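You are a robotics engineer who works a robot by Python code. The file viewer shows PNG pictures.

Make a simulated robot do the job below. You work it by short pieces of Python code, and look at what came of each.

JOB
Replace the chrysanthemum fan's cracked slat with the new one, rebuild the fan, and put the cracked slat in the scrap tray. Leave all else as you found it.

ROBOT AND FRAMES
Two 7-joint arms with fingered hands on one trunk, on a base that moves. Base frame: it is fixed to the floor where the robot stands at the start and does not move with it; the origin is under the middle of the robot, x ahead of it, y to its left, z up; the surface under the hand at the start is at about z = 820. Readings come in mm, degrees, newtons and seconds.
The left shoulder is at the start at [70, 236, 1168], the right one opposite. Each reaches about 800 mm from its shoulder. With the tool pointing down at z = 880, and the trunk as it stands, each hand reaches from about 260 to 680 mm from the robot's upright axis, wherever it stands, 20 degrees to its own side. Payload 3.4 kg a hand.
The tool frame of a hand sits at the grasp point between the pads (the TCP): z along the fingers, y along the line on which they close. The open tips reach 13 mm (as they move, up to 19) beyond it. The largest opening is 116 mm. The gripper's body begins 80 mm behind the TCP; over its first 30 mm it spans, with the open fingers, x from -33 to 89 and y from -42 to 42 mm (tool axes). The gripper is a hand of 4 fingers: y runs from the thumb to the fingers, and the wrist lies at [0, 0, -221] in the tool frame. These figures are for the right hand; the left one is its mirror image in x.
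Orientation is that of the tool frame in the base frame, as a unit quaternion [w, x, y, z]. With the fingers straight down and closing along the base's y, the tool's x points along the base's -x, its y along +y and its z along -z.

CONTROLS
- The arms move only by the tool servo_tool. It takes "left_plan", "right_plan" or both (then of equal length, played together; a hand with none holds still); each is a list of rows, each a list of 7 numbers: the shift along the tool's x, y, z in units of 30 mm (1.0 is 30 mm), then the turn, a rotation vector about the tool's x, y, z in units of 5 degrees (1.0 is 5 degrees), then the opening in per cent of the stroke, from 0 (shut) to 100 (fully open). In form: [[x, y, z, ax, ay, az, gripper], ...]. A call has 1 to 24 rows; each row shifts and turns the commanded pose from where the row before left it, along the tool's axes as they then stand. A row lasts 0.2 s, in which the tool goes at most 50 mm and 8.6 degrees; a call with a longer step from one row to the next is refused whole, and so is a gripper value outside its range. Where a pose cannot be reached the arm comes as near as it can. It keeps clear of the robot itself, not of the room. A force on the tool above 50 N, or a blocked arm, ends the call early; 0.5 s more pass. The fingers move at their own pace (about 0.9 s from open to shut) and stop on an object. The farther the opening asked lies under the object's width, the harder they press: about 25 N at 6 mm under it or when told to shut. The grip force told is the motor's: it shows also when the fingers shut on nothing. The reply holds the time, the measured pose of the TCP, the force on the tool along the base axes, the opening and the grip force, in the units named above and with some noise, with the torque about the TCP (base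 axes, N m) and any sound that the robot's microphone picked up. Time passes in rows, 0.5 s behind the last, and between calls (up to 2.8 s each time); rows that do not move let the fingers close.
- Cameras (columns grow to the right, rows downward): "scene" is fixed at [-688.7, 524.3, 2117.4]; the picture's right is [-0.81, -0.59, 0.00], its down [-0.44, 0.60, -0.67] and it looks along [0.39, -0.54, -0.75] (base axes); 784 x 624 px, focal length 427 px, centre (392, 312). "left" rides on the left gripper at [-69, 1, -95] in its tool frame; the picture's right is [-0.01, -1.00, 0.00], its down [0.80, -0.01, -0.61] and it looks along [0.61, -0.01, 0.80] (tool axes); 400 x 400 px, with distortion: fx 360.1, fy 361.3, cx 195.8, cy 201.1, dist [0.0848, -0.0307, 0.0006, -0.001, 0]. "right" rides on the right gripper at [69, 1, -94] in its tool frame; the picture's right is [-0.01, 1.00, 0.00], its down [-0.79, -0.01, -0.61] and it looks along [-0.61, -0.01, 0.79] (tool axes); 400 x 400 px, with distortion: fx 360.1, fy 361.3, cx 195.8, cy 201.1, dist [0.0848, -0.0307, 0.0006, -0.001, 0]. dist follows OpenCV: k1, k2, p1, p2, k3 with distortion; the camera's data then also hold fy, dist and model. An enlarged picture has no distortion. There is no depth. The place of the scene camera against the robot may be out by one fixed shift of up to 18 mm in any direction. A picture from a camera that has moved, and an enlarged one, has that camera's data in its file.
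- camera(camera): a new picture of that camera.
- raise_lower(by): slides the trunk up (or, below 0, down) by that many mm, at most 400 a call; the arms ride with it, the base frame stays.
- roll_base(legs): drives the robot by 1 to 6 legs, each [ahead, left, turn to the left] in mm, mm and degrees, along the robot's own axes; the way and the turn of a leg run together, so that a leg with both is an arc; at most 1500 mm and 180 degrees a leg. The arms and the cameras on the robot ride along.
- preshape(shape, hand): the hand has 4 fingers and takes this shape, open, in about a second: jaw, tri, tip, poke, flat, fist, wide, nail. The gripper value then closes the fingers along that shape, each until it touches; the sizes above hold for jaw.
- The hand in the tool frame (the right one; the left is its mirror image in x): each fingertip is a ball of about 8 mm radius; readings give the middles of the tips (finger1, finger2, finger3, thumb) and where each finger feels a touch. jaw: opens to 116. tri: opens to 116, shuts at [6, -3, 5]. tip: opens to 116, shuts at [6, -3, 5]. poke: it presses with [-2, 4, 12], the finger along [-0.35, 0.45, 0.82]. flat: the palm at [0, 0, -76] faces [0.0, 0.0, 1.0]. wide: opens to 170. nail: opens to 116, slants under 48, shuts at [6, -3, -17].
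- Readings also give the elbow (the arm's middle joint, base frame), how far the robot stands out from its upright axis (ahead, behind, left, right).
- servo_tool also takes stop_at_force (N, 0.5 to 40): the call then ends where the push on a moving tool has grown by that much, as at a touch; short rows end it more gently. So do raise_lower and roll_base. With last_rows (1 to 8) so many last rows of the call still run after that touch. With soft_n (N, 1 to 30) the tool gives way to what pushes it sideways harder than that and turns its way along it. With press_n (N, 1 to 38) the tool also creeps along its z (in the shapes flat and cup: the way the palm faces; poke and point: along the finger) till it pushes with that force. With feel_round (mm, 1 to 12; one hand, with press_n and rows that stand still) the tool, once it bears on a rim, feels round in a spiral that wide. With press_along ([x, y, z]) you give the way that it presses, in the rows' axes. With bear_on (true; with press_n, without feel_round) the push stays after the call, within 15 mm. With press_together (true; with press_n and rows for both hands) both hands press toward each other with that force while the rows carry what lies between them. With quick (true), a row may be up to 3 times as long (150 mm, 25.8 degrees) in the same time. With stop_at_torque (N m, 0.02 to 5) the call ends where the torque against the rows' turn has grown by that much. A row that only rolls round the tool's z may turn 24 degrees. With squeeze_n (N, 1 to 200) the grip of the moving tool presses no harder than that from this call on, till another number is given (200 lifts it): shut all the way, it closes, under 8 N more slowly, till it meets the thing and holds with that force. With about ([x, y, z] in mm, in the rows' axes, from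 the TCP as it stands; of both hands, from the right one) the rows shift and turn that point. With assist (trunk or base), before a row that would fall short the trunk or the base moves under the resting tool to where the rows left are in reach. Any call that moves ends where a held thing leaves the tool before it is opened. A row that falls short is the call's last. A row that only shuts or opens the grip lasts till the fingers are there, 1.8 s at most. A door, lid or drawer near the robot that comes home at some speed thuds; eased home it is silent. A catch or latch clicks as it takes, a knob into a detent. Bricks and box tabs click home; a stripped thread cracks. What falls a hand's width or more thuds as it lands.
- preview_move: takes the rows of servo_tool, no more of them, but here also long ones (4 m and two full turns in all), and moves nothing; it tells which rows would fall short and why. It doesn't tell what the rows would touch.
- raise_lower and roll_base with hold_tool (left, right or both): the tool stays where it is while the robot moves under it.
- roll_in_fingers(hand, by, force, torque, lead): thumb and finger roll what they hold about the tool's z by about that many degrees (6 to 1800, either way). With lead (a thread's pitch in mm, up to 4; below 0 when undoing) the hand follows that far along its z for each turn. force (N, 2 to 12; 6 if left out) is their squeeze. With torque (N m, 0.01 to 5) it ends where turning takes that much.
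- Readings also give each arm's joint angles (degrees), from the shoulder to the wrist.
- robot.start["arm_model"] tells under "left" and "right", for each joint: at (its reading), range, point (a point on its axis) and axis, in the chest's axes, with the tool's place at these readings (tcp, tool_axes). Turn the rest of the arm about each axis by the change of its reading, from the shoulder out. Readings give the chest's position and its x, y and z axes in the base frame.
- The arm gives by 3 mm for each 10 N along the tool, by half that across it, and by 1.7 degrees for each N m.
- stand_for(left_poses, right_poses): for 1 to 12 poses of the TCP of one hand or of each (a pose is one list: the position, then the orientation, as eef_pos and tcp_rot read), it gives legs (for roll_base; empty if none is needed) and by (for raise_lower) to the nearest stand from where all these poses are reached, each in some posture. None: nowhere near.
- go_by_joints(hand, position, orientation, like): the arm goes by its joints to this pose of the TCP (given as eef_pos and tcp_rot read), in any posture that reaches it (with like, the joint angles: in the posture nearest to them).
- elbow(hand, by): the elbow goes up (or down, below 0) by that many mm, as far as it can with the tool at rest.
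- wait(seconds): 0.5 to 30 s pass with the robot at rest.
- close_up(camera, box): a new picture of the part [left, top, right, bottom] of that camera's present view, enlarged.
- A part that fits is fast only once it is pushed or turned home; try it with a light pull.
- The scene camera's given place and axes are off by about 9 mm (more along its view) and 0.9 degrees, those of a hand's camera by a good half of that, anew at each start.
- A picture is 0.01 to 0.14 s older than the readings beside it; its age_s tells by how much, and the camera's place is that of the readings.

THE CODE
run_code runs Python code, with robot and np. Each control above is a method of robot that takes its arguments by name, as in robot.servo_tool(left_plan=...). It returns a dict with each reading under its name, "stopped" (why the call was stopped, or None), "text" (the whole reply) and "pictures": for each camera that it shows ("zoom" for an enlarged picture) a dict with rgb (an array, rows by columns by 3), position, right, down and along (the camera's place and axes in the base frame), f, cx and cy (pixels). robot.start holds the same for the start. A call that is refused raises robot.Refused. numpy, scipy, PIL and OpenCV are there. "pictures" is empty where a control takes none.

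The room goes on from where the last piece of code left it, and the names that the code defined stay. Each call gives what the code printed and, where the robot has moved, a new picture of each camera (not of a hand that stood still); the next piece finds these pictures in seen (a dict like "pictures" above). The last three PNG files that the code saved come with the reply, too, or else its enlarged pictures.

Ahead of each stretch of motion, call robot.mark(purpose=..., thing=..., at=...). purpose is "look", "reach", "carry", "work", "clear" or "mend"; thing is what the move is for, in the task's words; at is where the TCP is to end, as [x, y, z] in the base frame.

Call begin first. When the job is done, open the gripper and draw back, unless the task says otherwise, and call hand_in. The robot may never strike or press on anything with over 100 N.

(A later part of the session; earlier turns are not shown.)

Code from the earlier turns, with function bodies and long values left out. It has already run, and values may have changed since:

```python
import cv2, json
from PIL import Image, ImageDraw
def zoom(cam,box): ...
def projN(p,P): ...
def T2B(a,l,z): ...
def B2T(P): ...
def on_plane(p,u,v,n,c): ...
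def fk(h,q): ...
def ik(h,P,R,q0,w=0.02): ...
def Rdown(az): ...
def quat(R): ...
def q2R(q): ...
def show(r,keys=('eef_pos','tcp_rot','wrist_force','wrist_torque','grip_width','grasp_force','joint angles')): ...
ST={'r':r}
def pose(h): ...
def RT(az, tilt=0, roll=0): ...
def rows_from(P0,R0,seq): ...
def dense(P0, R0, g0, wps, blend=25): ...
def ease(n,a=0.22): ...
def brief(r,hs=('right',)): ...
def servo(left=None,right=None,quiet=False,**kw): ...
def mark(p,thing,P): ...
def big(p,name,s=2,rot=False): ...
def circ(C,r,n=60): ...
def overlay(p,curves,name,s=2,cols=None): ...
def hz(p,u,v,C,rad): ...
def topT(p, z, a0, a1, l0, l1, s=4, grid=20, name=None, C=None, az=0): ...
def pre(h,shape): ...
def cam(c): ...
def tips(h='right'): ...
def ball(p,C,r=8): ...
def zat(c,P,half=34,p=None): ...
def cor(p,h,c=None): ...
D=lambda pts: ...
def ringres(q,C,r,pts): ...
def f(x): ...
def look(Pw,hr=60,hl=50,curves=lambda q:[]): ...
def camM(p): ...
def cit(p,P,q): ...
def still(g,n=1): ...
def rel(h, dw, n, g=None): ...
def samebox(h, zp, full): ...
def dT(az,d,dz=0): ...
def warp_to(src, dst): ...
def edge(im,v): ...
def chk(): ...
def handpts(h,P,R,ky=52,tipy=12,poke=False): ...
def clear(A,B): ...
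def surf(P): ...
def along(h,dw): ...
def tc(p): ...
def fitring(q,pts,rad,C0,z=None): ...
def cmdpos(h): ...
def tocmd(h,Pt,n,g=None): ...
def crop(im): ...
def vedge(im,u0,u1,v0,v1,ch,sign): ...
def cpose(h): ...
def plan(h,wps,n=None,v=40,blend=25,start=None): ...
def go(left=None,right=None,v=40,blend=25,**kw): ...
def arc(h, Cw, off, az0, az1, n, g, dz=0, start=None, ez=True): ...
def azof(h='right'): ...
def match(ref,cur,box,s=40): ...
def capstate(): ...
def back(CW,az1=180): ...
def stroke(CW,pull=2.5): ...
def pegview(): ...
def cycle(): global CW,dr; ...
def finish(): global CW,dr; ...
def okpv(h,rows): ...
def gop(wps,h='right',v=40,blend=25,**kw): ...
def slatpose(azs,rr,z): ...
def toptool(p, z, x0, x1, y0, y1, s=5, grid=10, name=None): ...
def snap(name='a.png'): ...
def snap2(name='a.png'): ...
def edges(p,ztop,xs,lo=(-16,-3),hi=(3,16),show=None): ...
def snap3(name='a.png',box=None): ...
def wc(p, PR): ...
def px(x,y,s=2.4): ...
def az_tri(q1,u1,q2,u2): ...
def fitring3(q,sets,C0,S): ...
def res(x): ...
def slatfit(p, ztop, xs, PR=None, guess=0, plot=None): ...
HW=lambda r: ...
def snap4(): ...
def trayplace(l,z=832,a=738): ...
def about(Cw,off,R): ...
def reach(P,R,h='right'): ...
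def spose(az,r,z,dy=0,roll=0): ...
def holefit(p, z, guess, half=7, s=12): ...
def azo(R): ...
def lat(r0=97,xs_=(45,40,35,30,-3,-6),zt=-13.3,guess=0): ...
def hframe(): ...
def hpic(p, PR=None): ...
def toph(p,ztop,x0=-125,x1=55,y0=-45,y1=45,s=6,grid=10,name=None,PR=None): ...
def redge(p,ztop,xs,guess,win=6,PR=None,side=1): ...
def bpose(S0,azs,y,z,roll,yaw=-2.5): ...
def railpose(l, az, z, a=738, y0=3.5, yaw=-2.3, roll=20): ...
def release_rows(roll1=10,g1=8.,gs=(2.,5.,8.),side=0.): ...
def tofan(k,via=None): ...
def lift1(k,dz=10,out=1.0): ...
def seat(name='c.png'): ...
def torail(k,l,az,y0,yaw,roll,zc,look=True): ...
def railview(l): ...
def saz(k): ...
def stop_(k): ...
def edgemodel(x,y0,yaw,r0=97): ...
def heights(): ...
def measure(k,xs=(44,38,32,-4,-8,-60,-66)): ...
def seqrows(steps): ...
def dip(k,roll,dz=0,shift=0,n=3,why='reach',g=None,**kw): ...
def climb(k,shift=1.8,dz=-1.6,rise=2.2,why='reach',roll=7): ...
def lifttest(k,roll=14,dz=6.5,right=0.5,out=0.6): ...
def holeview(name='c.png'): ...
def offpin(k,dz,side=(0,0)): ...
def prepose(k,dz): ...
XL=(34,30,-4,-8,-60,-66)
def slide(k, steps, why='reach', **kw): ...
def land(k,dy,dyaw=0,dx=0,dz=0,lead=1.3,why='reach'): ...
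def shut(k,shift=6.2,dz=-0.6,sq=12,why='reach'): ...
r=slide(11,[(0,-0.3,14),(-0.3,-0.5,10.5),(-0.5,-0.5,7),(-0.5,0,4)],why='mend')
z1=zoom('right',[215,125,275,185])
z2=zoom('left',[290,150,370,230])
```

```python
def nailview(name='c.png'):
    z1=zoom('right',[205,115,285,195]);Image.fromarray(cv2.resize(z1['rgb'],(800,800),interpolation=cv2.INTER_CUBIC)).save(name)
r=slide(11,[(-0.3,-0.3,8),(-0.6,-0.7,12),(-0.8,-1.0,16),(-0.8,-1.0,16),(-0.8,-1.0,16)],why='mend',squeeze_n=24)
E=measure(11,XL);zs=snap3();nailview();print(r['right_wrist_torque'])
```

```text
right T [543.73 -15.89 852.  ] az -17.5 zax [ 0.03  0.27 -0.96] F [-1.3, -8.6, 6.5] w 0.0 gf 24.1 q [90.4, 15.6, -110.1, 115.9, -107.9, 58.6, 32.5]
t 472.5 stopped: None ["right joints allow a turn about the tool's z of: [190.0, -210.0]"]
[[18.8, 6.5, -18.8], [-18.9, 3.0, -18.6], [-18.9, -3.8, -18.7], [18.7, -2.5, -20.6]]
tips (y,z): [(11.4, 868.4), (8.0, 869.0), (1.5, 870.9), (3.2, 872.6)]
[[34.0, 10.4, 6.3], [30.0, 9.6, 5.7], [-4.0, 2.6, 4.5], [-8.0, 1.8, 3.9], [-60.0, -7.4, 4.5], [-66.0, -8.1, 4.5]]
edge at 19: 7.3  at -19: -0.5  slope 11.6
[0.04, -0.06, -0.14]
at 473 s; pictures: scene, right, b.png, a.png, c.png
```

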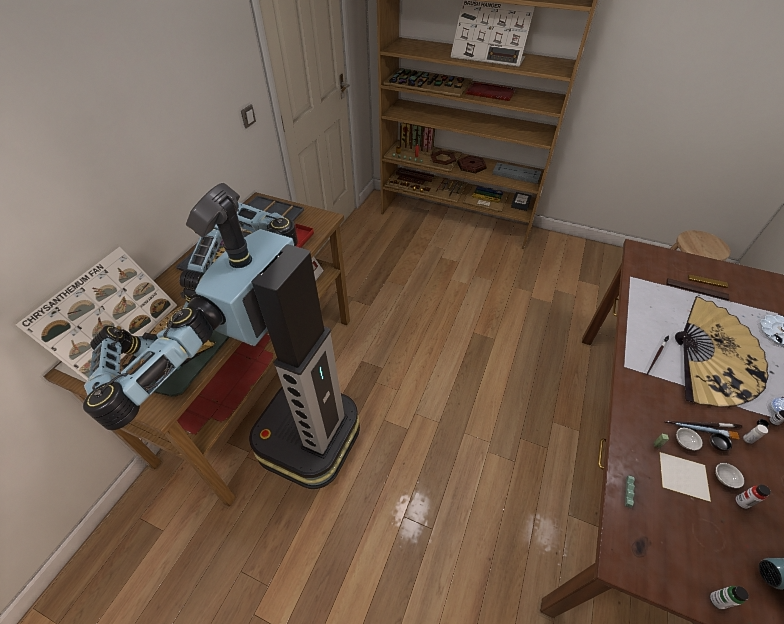

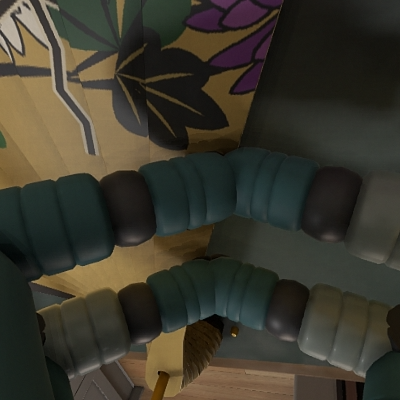

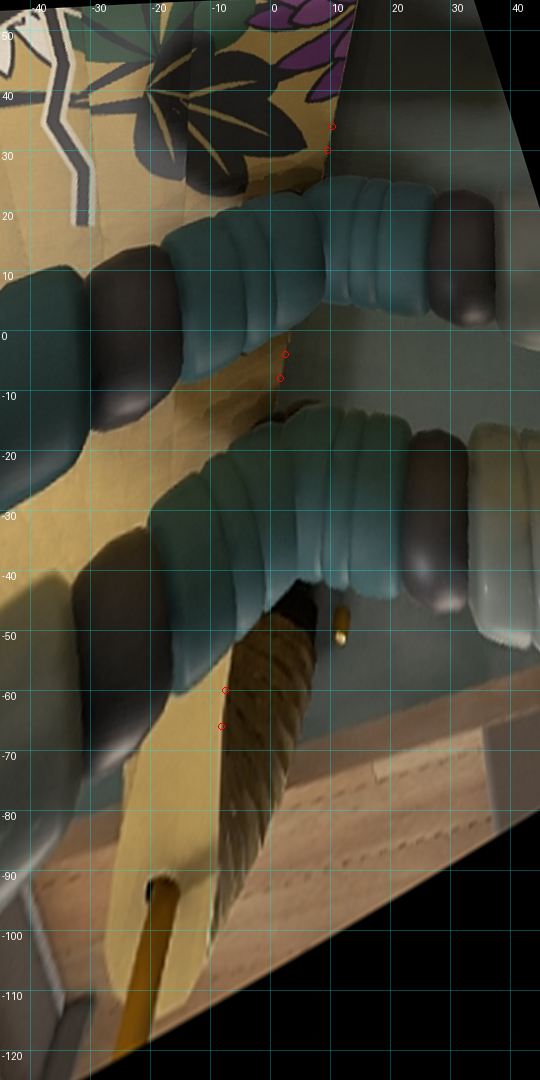

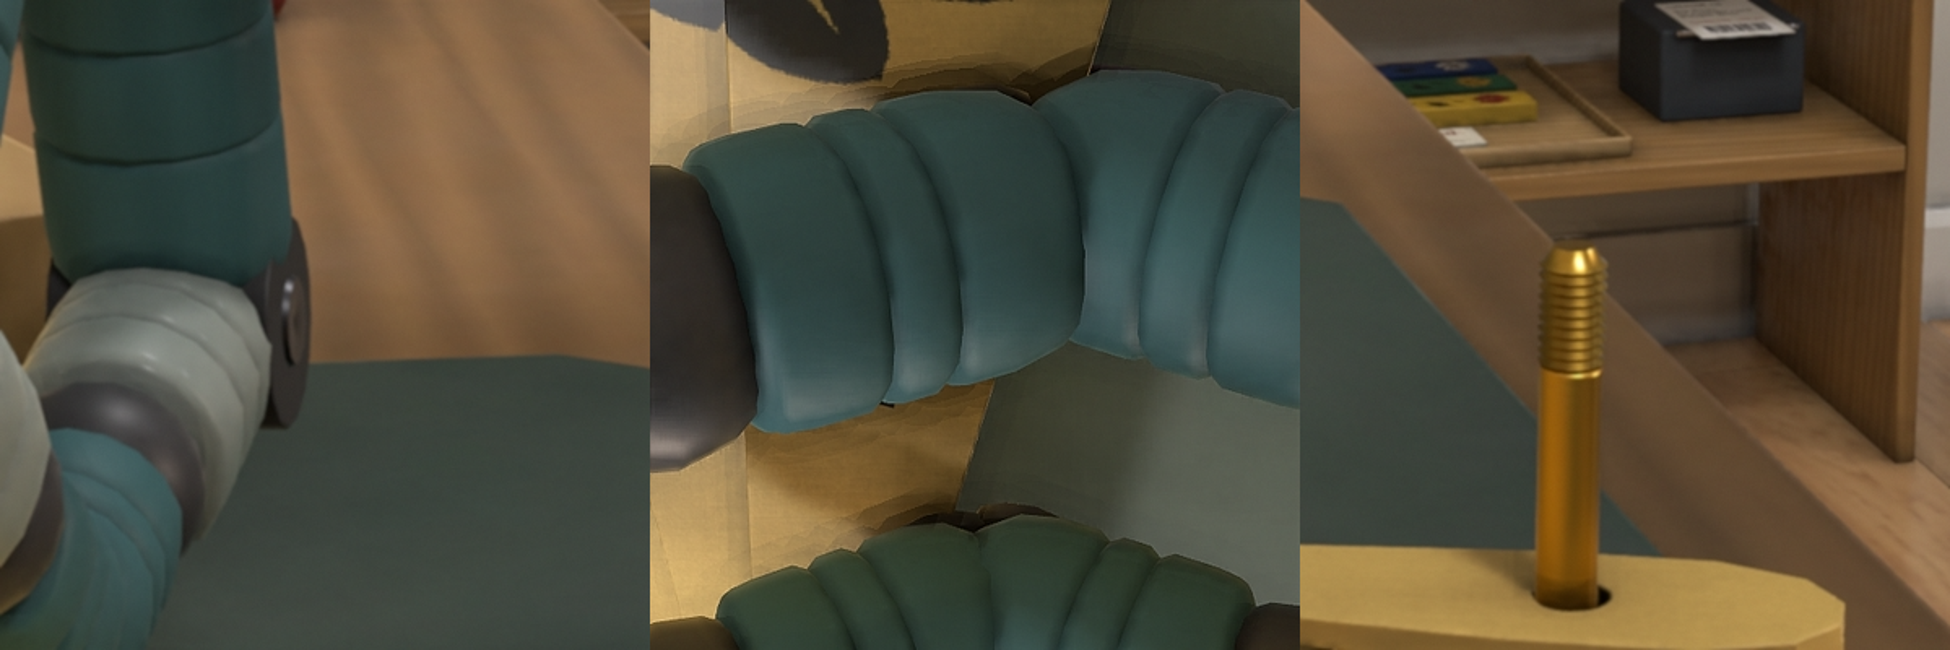

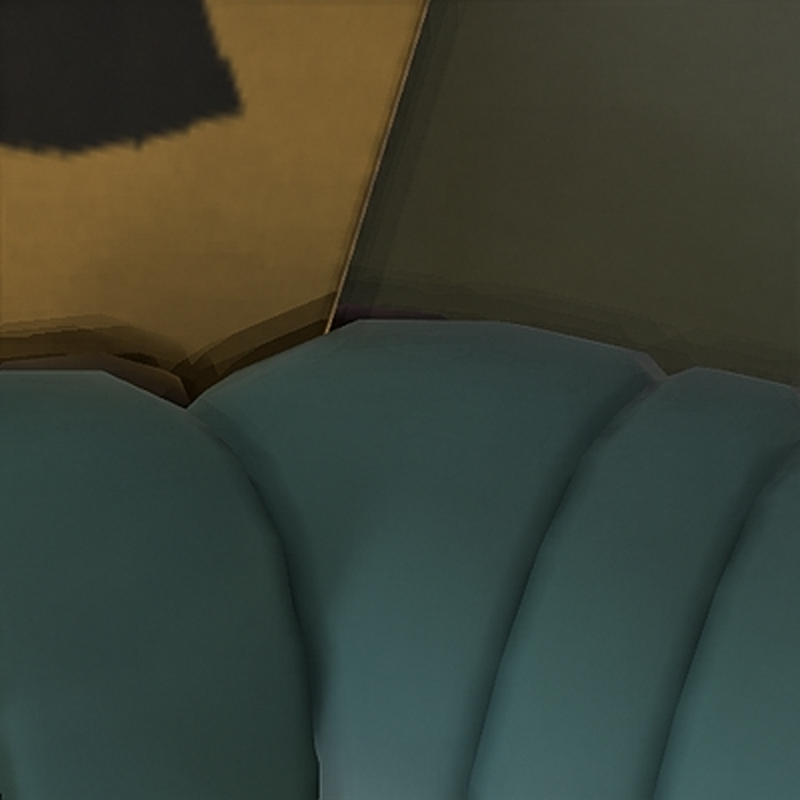

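```python
r=lifttest(11,roll=17,dz=7,right=1.2)
zs=snap3('a.png');toph(cam('right'),871,name='b.png');nailview()
```

```text
right T [542.5  -17.26 858.3 ] az -16.9 zax [ 0.02  0.29 -0.96] F [1.6, 0.2, -0.5] w 0.0 gf 23.9 q [90.8, 17.7, -109.5, 117.8, -107.8, 57.7, 31.6]
t 474.1 stopped: None ["right joints allow a turn about the tool's z of: [190.0, -210.0]"]
[[19.2, 5.4, -18.4], [-19.2, 2.4, -18.1], [-18.9, -3.8, -18.7], [19.2, -2.3, -20.1]]
tips (y,z): [(10.6, 874.3), (7.6, 875.0), (1.8, 877.4), (3.7, 878.1)]
at 474 s; pictures: scene, right, a.png, b.png, c.png
```

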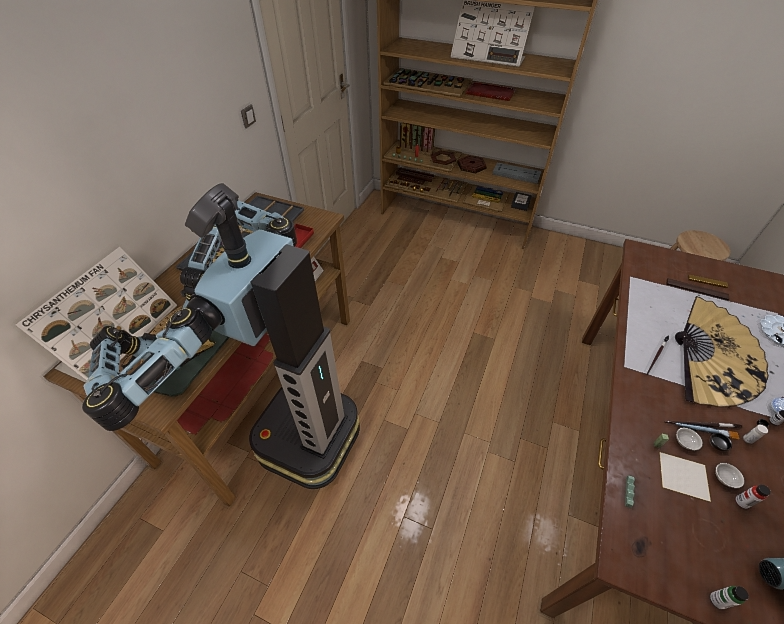

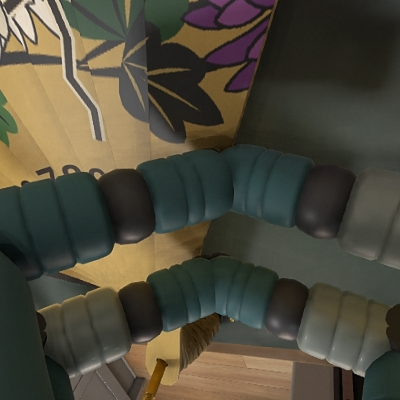

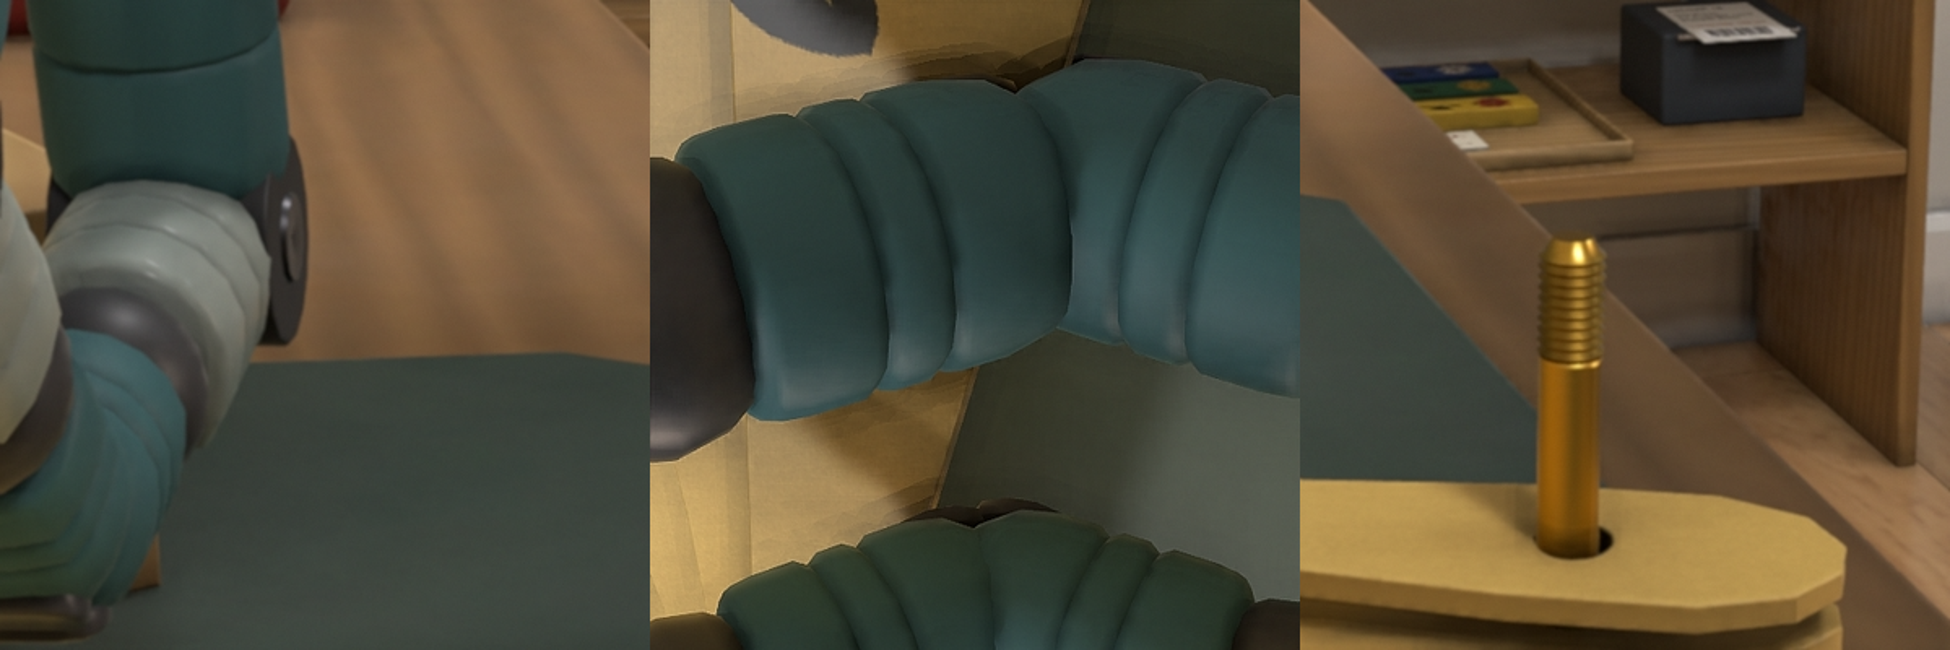

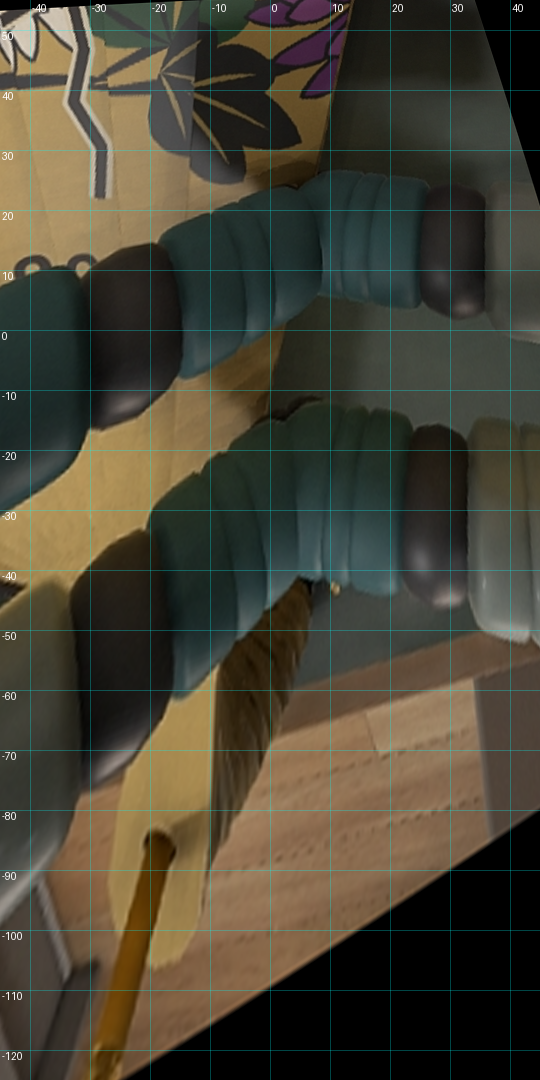

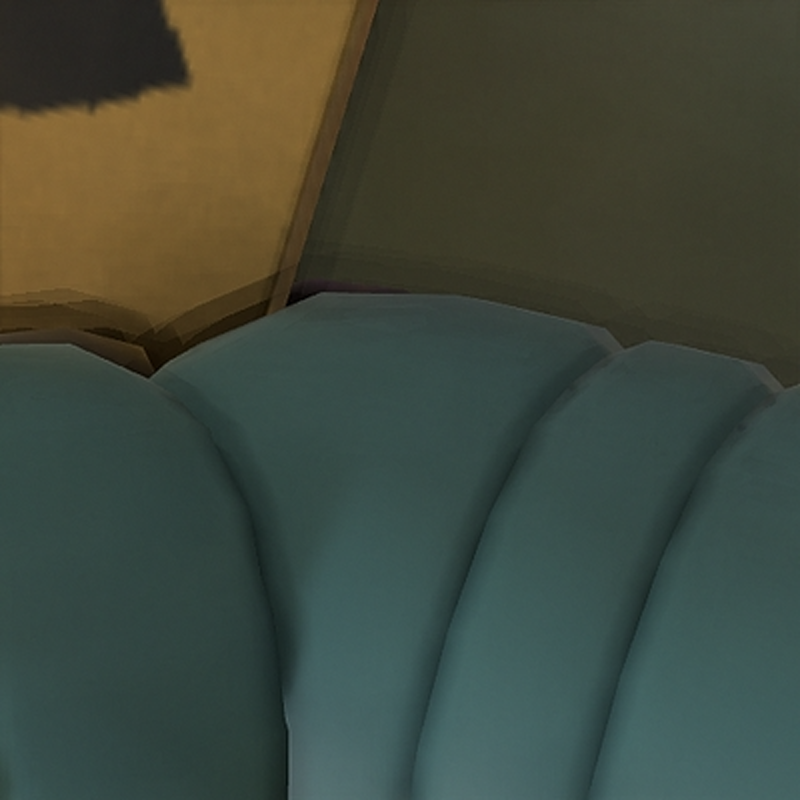

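```python
z1=zoom('left',[240,140,380,220]);z2=zoom('left',[165,140,255,220])
Image.fromarray(np.hstack([cv2.resize(z1['rgb'][::-1,::-1],(1190,680),interpolation=cv2.INTER_CUBIC),cv2.resize(z2['rgb'][::-1,::-1],(765,680),interpolation=cv2.INTER_CUBIC)])).save('a.png')
```

```text
at 474 s; pictures: a.png
```

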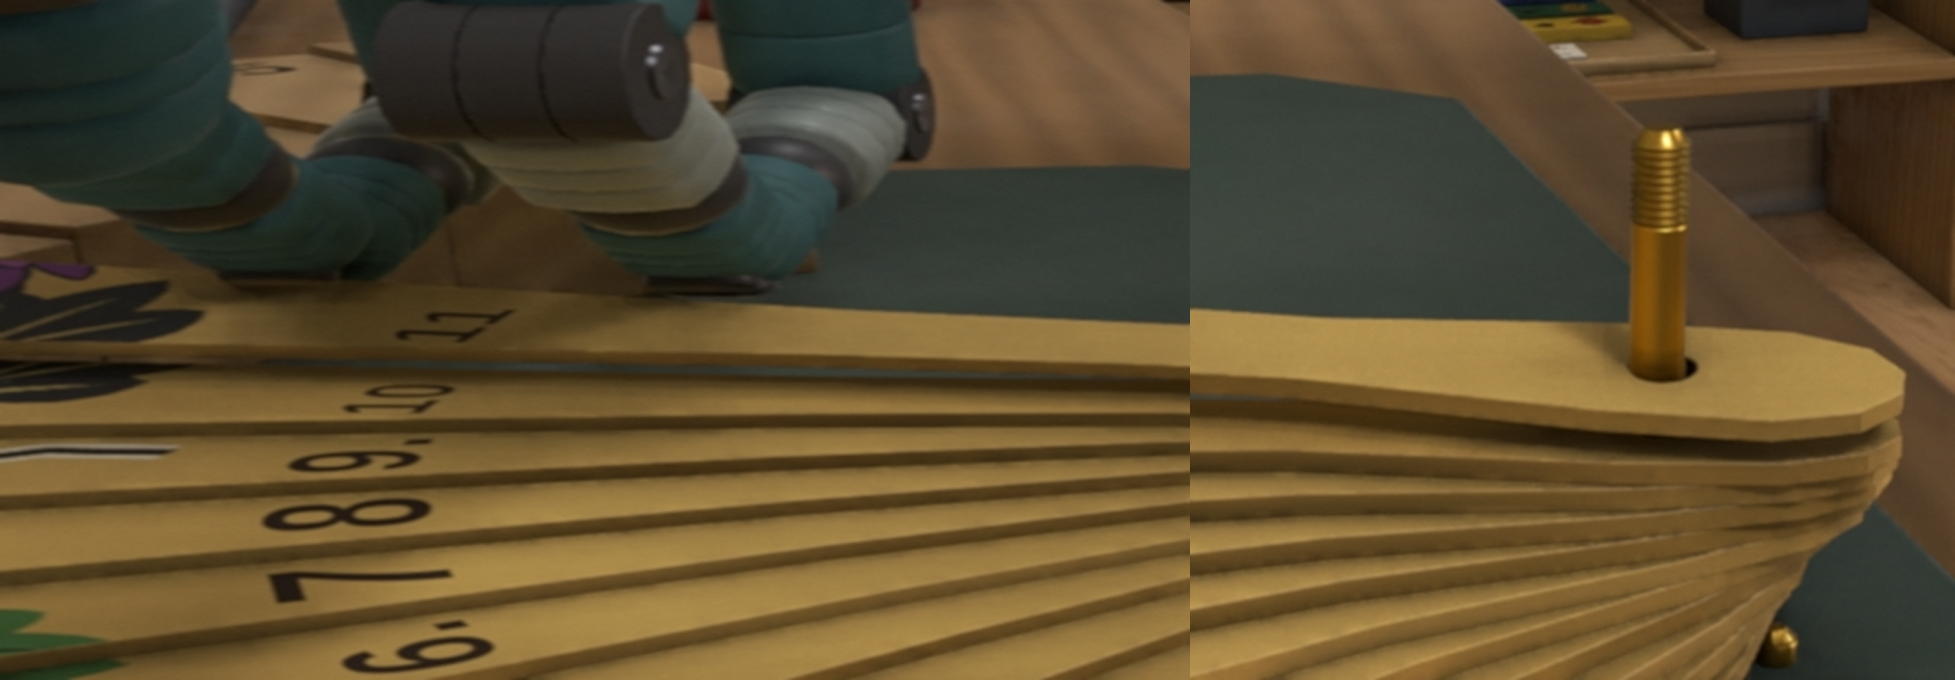

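```python
pr=cam('right');pl=cam('left')
Image.fromarray(np.hstack([cv2.resize(pr['rgb'],(800,800)),cv2.resize(pl['rgb'][::-1,::-1],(800,800))])).save('a.png')
holeview('b.png');nailview('c.png')
print(ST['r']['text'])
```

```text
t: 474.1
left_eef_pos: [453.6, 252.0, 925.9]
left_tcp_rot: [-0.219, -0.643, 0.707, -0.196]
left_wrist_force: [0.1, -0.5, 0.6]
left_wrist_torque: [0.0, 0.0, -0.02]
left_grip_width: 115.6
left_grasp_force: 0.1
left_shape: jaw
left_fingertips: [[-18.8, 65.9, 5.3], [18.7, 66.1, 4.1], [19.1, -66.1, 5.1], [-17.7, -65.3, 4.3]]
left_joint angles: [76.3, 95.2, -90.5, 134.8, -65.3, 68.3, 13.2]
left_elbow: [187.8, 489.7, 1171.6]
right_eef_pos: [533.2, 101.5, 858.3]
right_tcp_rot: [-0.148, 0.988, -0.037, 0.004]
right_wrist_force: [1.6, 0.2, -0.5]
right_wrist_torque: [-0.02, -0.01, 0.01]
right_grip_width: 0.0
right_grasp_force: 23.9
right_shape: nail
right_fingertips: [[19.2, 5.4, -18.4], [-19.2, 2.4, -18.1], [-18.9, -3.8, -18.7], [19.2, -2.3, -20.1]]
right_joint angles: [90.8, 17.7, -109.5, 117.8, -107.8, 57.7, 31.6]
right_elbow: [617.8, -240.3, 1164.8]
right joints allow a turn about the tool's z of: [190.0, -210.0]
trunk travel left (down, up): [-677.0, 263.0]
robot x, y, heading: [222.7, -23.6, 12.2]
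stands out: [415.0, 263.0, 577.0, 356.0]
chest position: [226.2, -23.2, 1171.3]
chest axes: [[0.9777, 0.2101, -0.002], [-0.2101, 0.9777, -0.0011], [0.0017, 0.0015, 1.0]]
at 474 s; pictures: a.png, b.png, c.png
```

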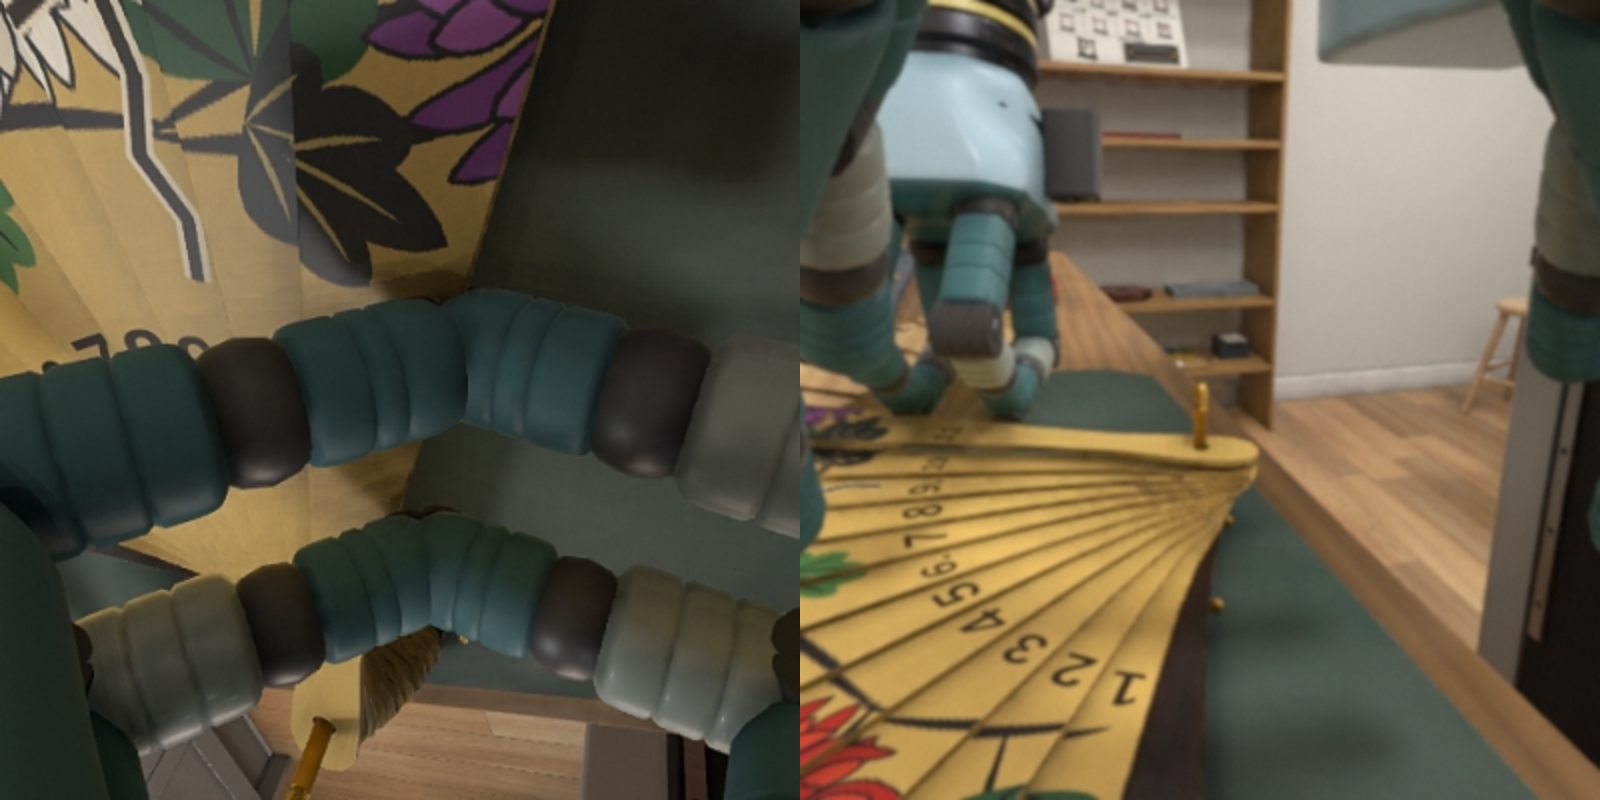

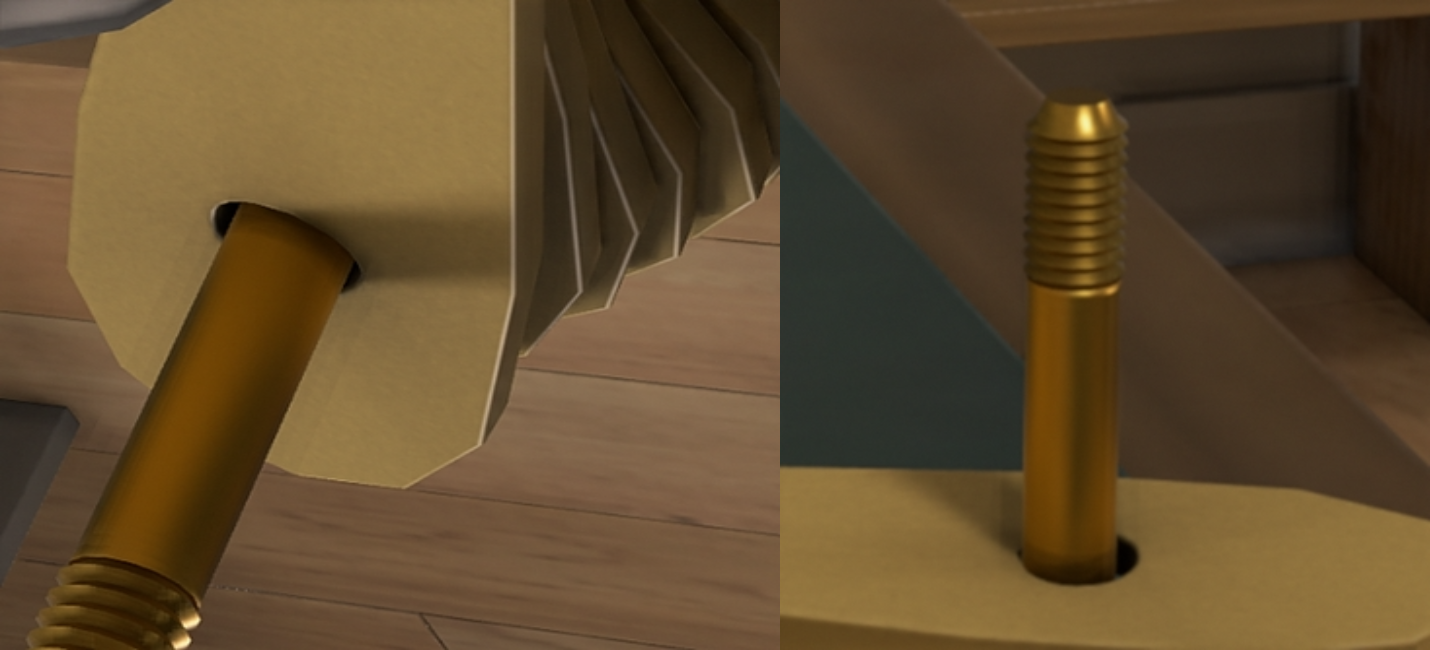

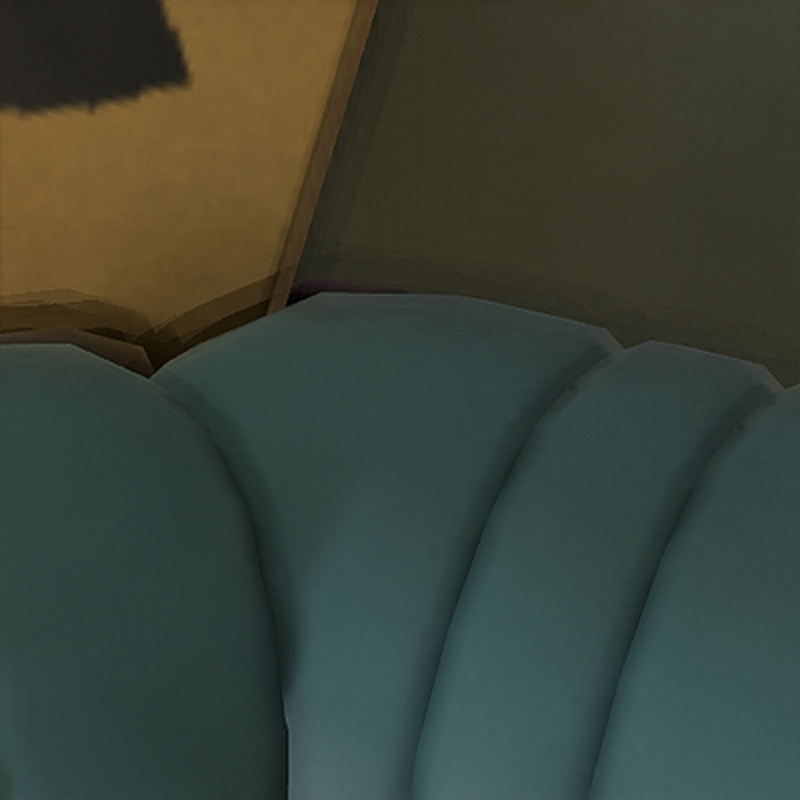

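```python
r=lifttest(11,roll=26,dz=8,right=0,out=0)
holeview('b.png');nailview('c.png')
zz=zoom('left',[170,130,380,240]);Image.fromarray(zz['rgb'][::-1,::-1]).save('a.png')
```

```text
right T [543.55 -15.75 869.  ] az -17.1 zax [ 0.04  0.43 -0.9 ] F [0.0, -0.5, 0.1] w 0.0 gf 24.2 q [90.7, 23.8, -110.4, 124.1, -116.8, 51.2, 35.9]
t 475.5 stopped: None ["right joints allow a turn about the tool's z of: [190.0, -290.0]"]
[[19.4, 5.4, -17.4], [-19.2, 2.4, -18.1], [-18.9, -3.8, -18.7], [19.2, -2.3, -20.1]]
tips (y,z): [(12.4, 882.4), (10.0, 884.2), (4.7, 887.4), (6.7, 888.1)]
at 475 s; pictures: scene, right, b.png, c.png, a.png
```

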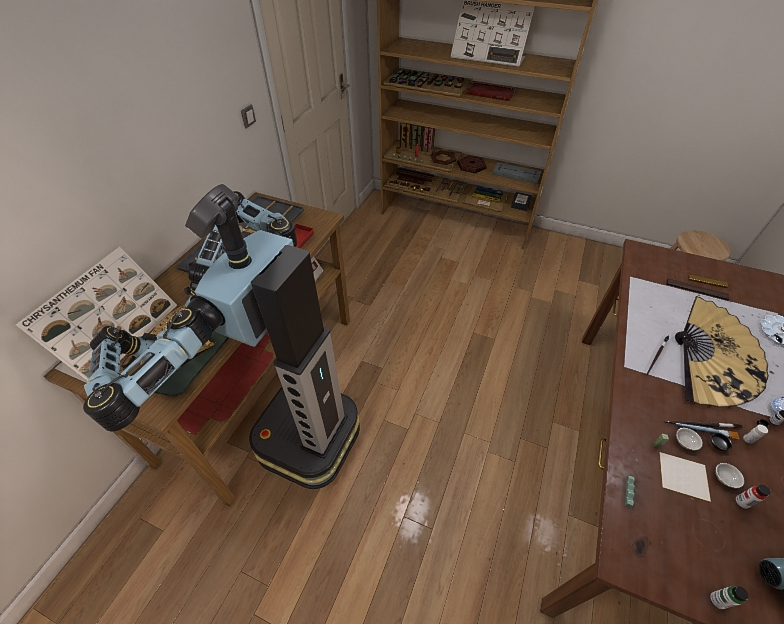

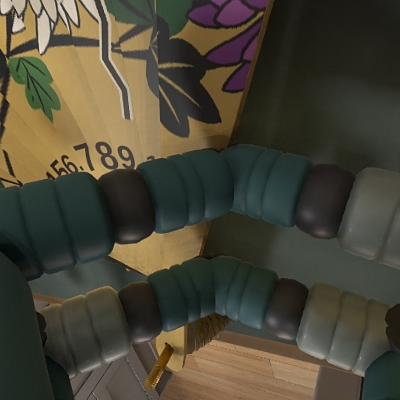

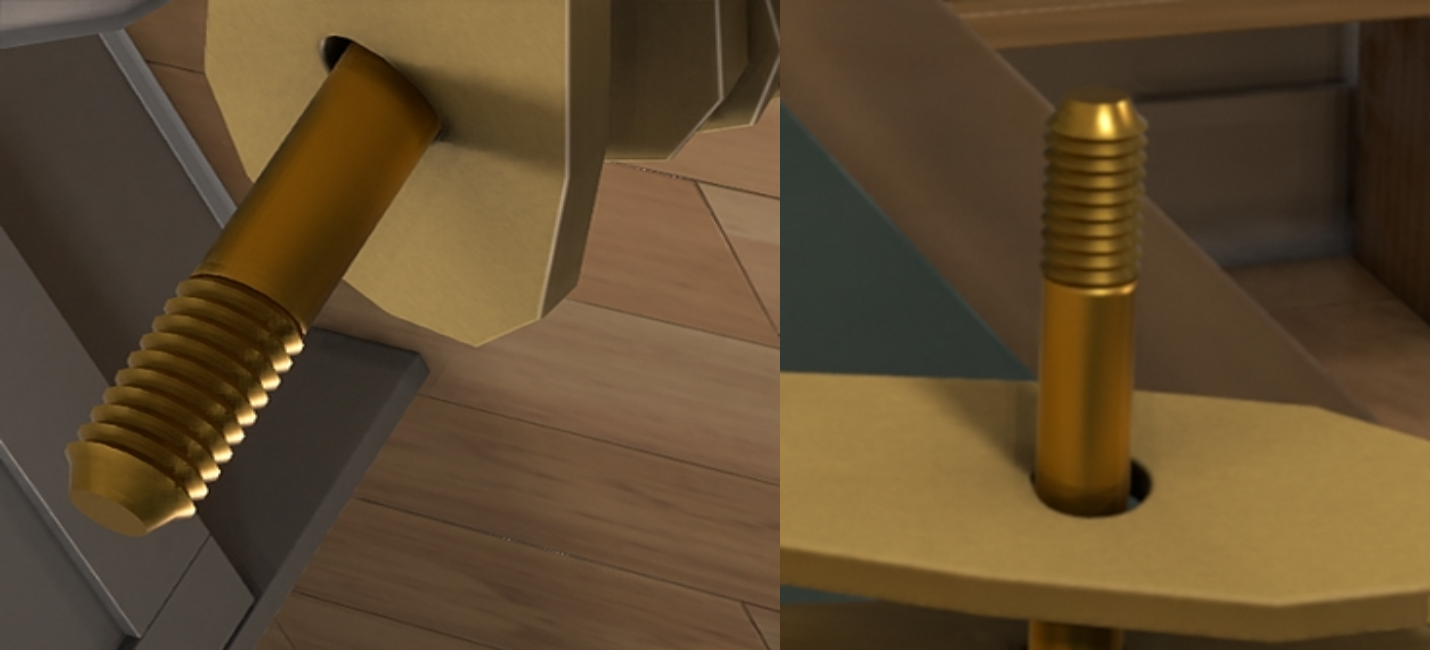

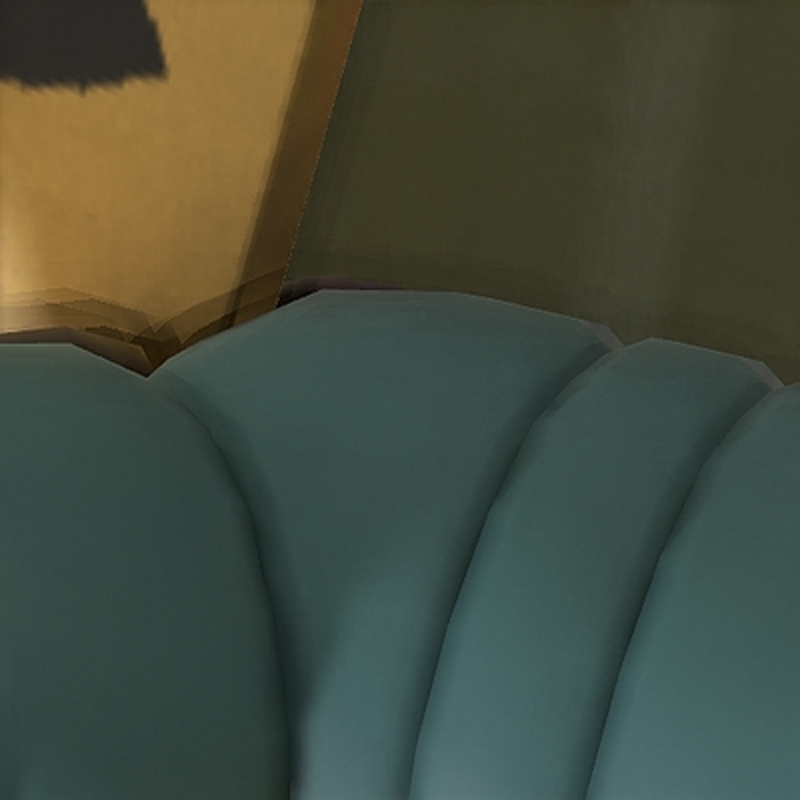

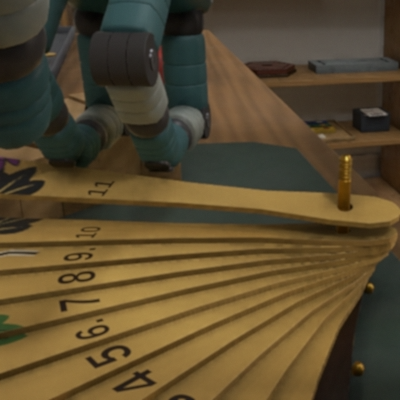

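```python
zA=zoom('right',[205,115,285,195])['rgb'];zAl=zoom('left',[170,130,380,240])['rgb']
r=robot.wait(seconds=2);ST['r']=r;brief(r);print(r['right_fingertips'],[l for l in r['text'].split('\n') if 'touch' in l])
zB=zoom('right',[205,115,285,195])['rgb'];zBl=zoom('left',[170,130,380,240])['rgb']
Image.fromarray(np.hstack([cv2.resize(zA,(800,800)),cv2.resize(zB,(800,800))])).save('a.png')
z=zoom('left',[255,160,335,215])['rgb'][::-1,::-1]
Image.fromarray(cv2.resize(z,(1200,825),interpolation=cv2.INTER_CUBIC)).save('b.png')
holeview('c.png')
```

```text
right T [543.48 -15.63 868.9 ] az -17.0 zax [ 0.04  0.43 -0.9 ] F [0.7, 0.2, 0.9] w 0.0 gf 24.2 q [90.7, 23.8, -110.4, 124.1, -116.8, 51.1, 35.9]
t 477.5 stopped: None 
[[19.4, 5.4, -17.4], [-19.2, 2.4, -18.1], [-18.9, -3.8, -18.7], [19.2, -2.3, -20.1]] []
at 477 s; pictures: scene, a.png, b.png, c.png
```

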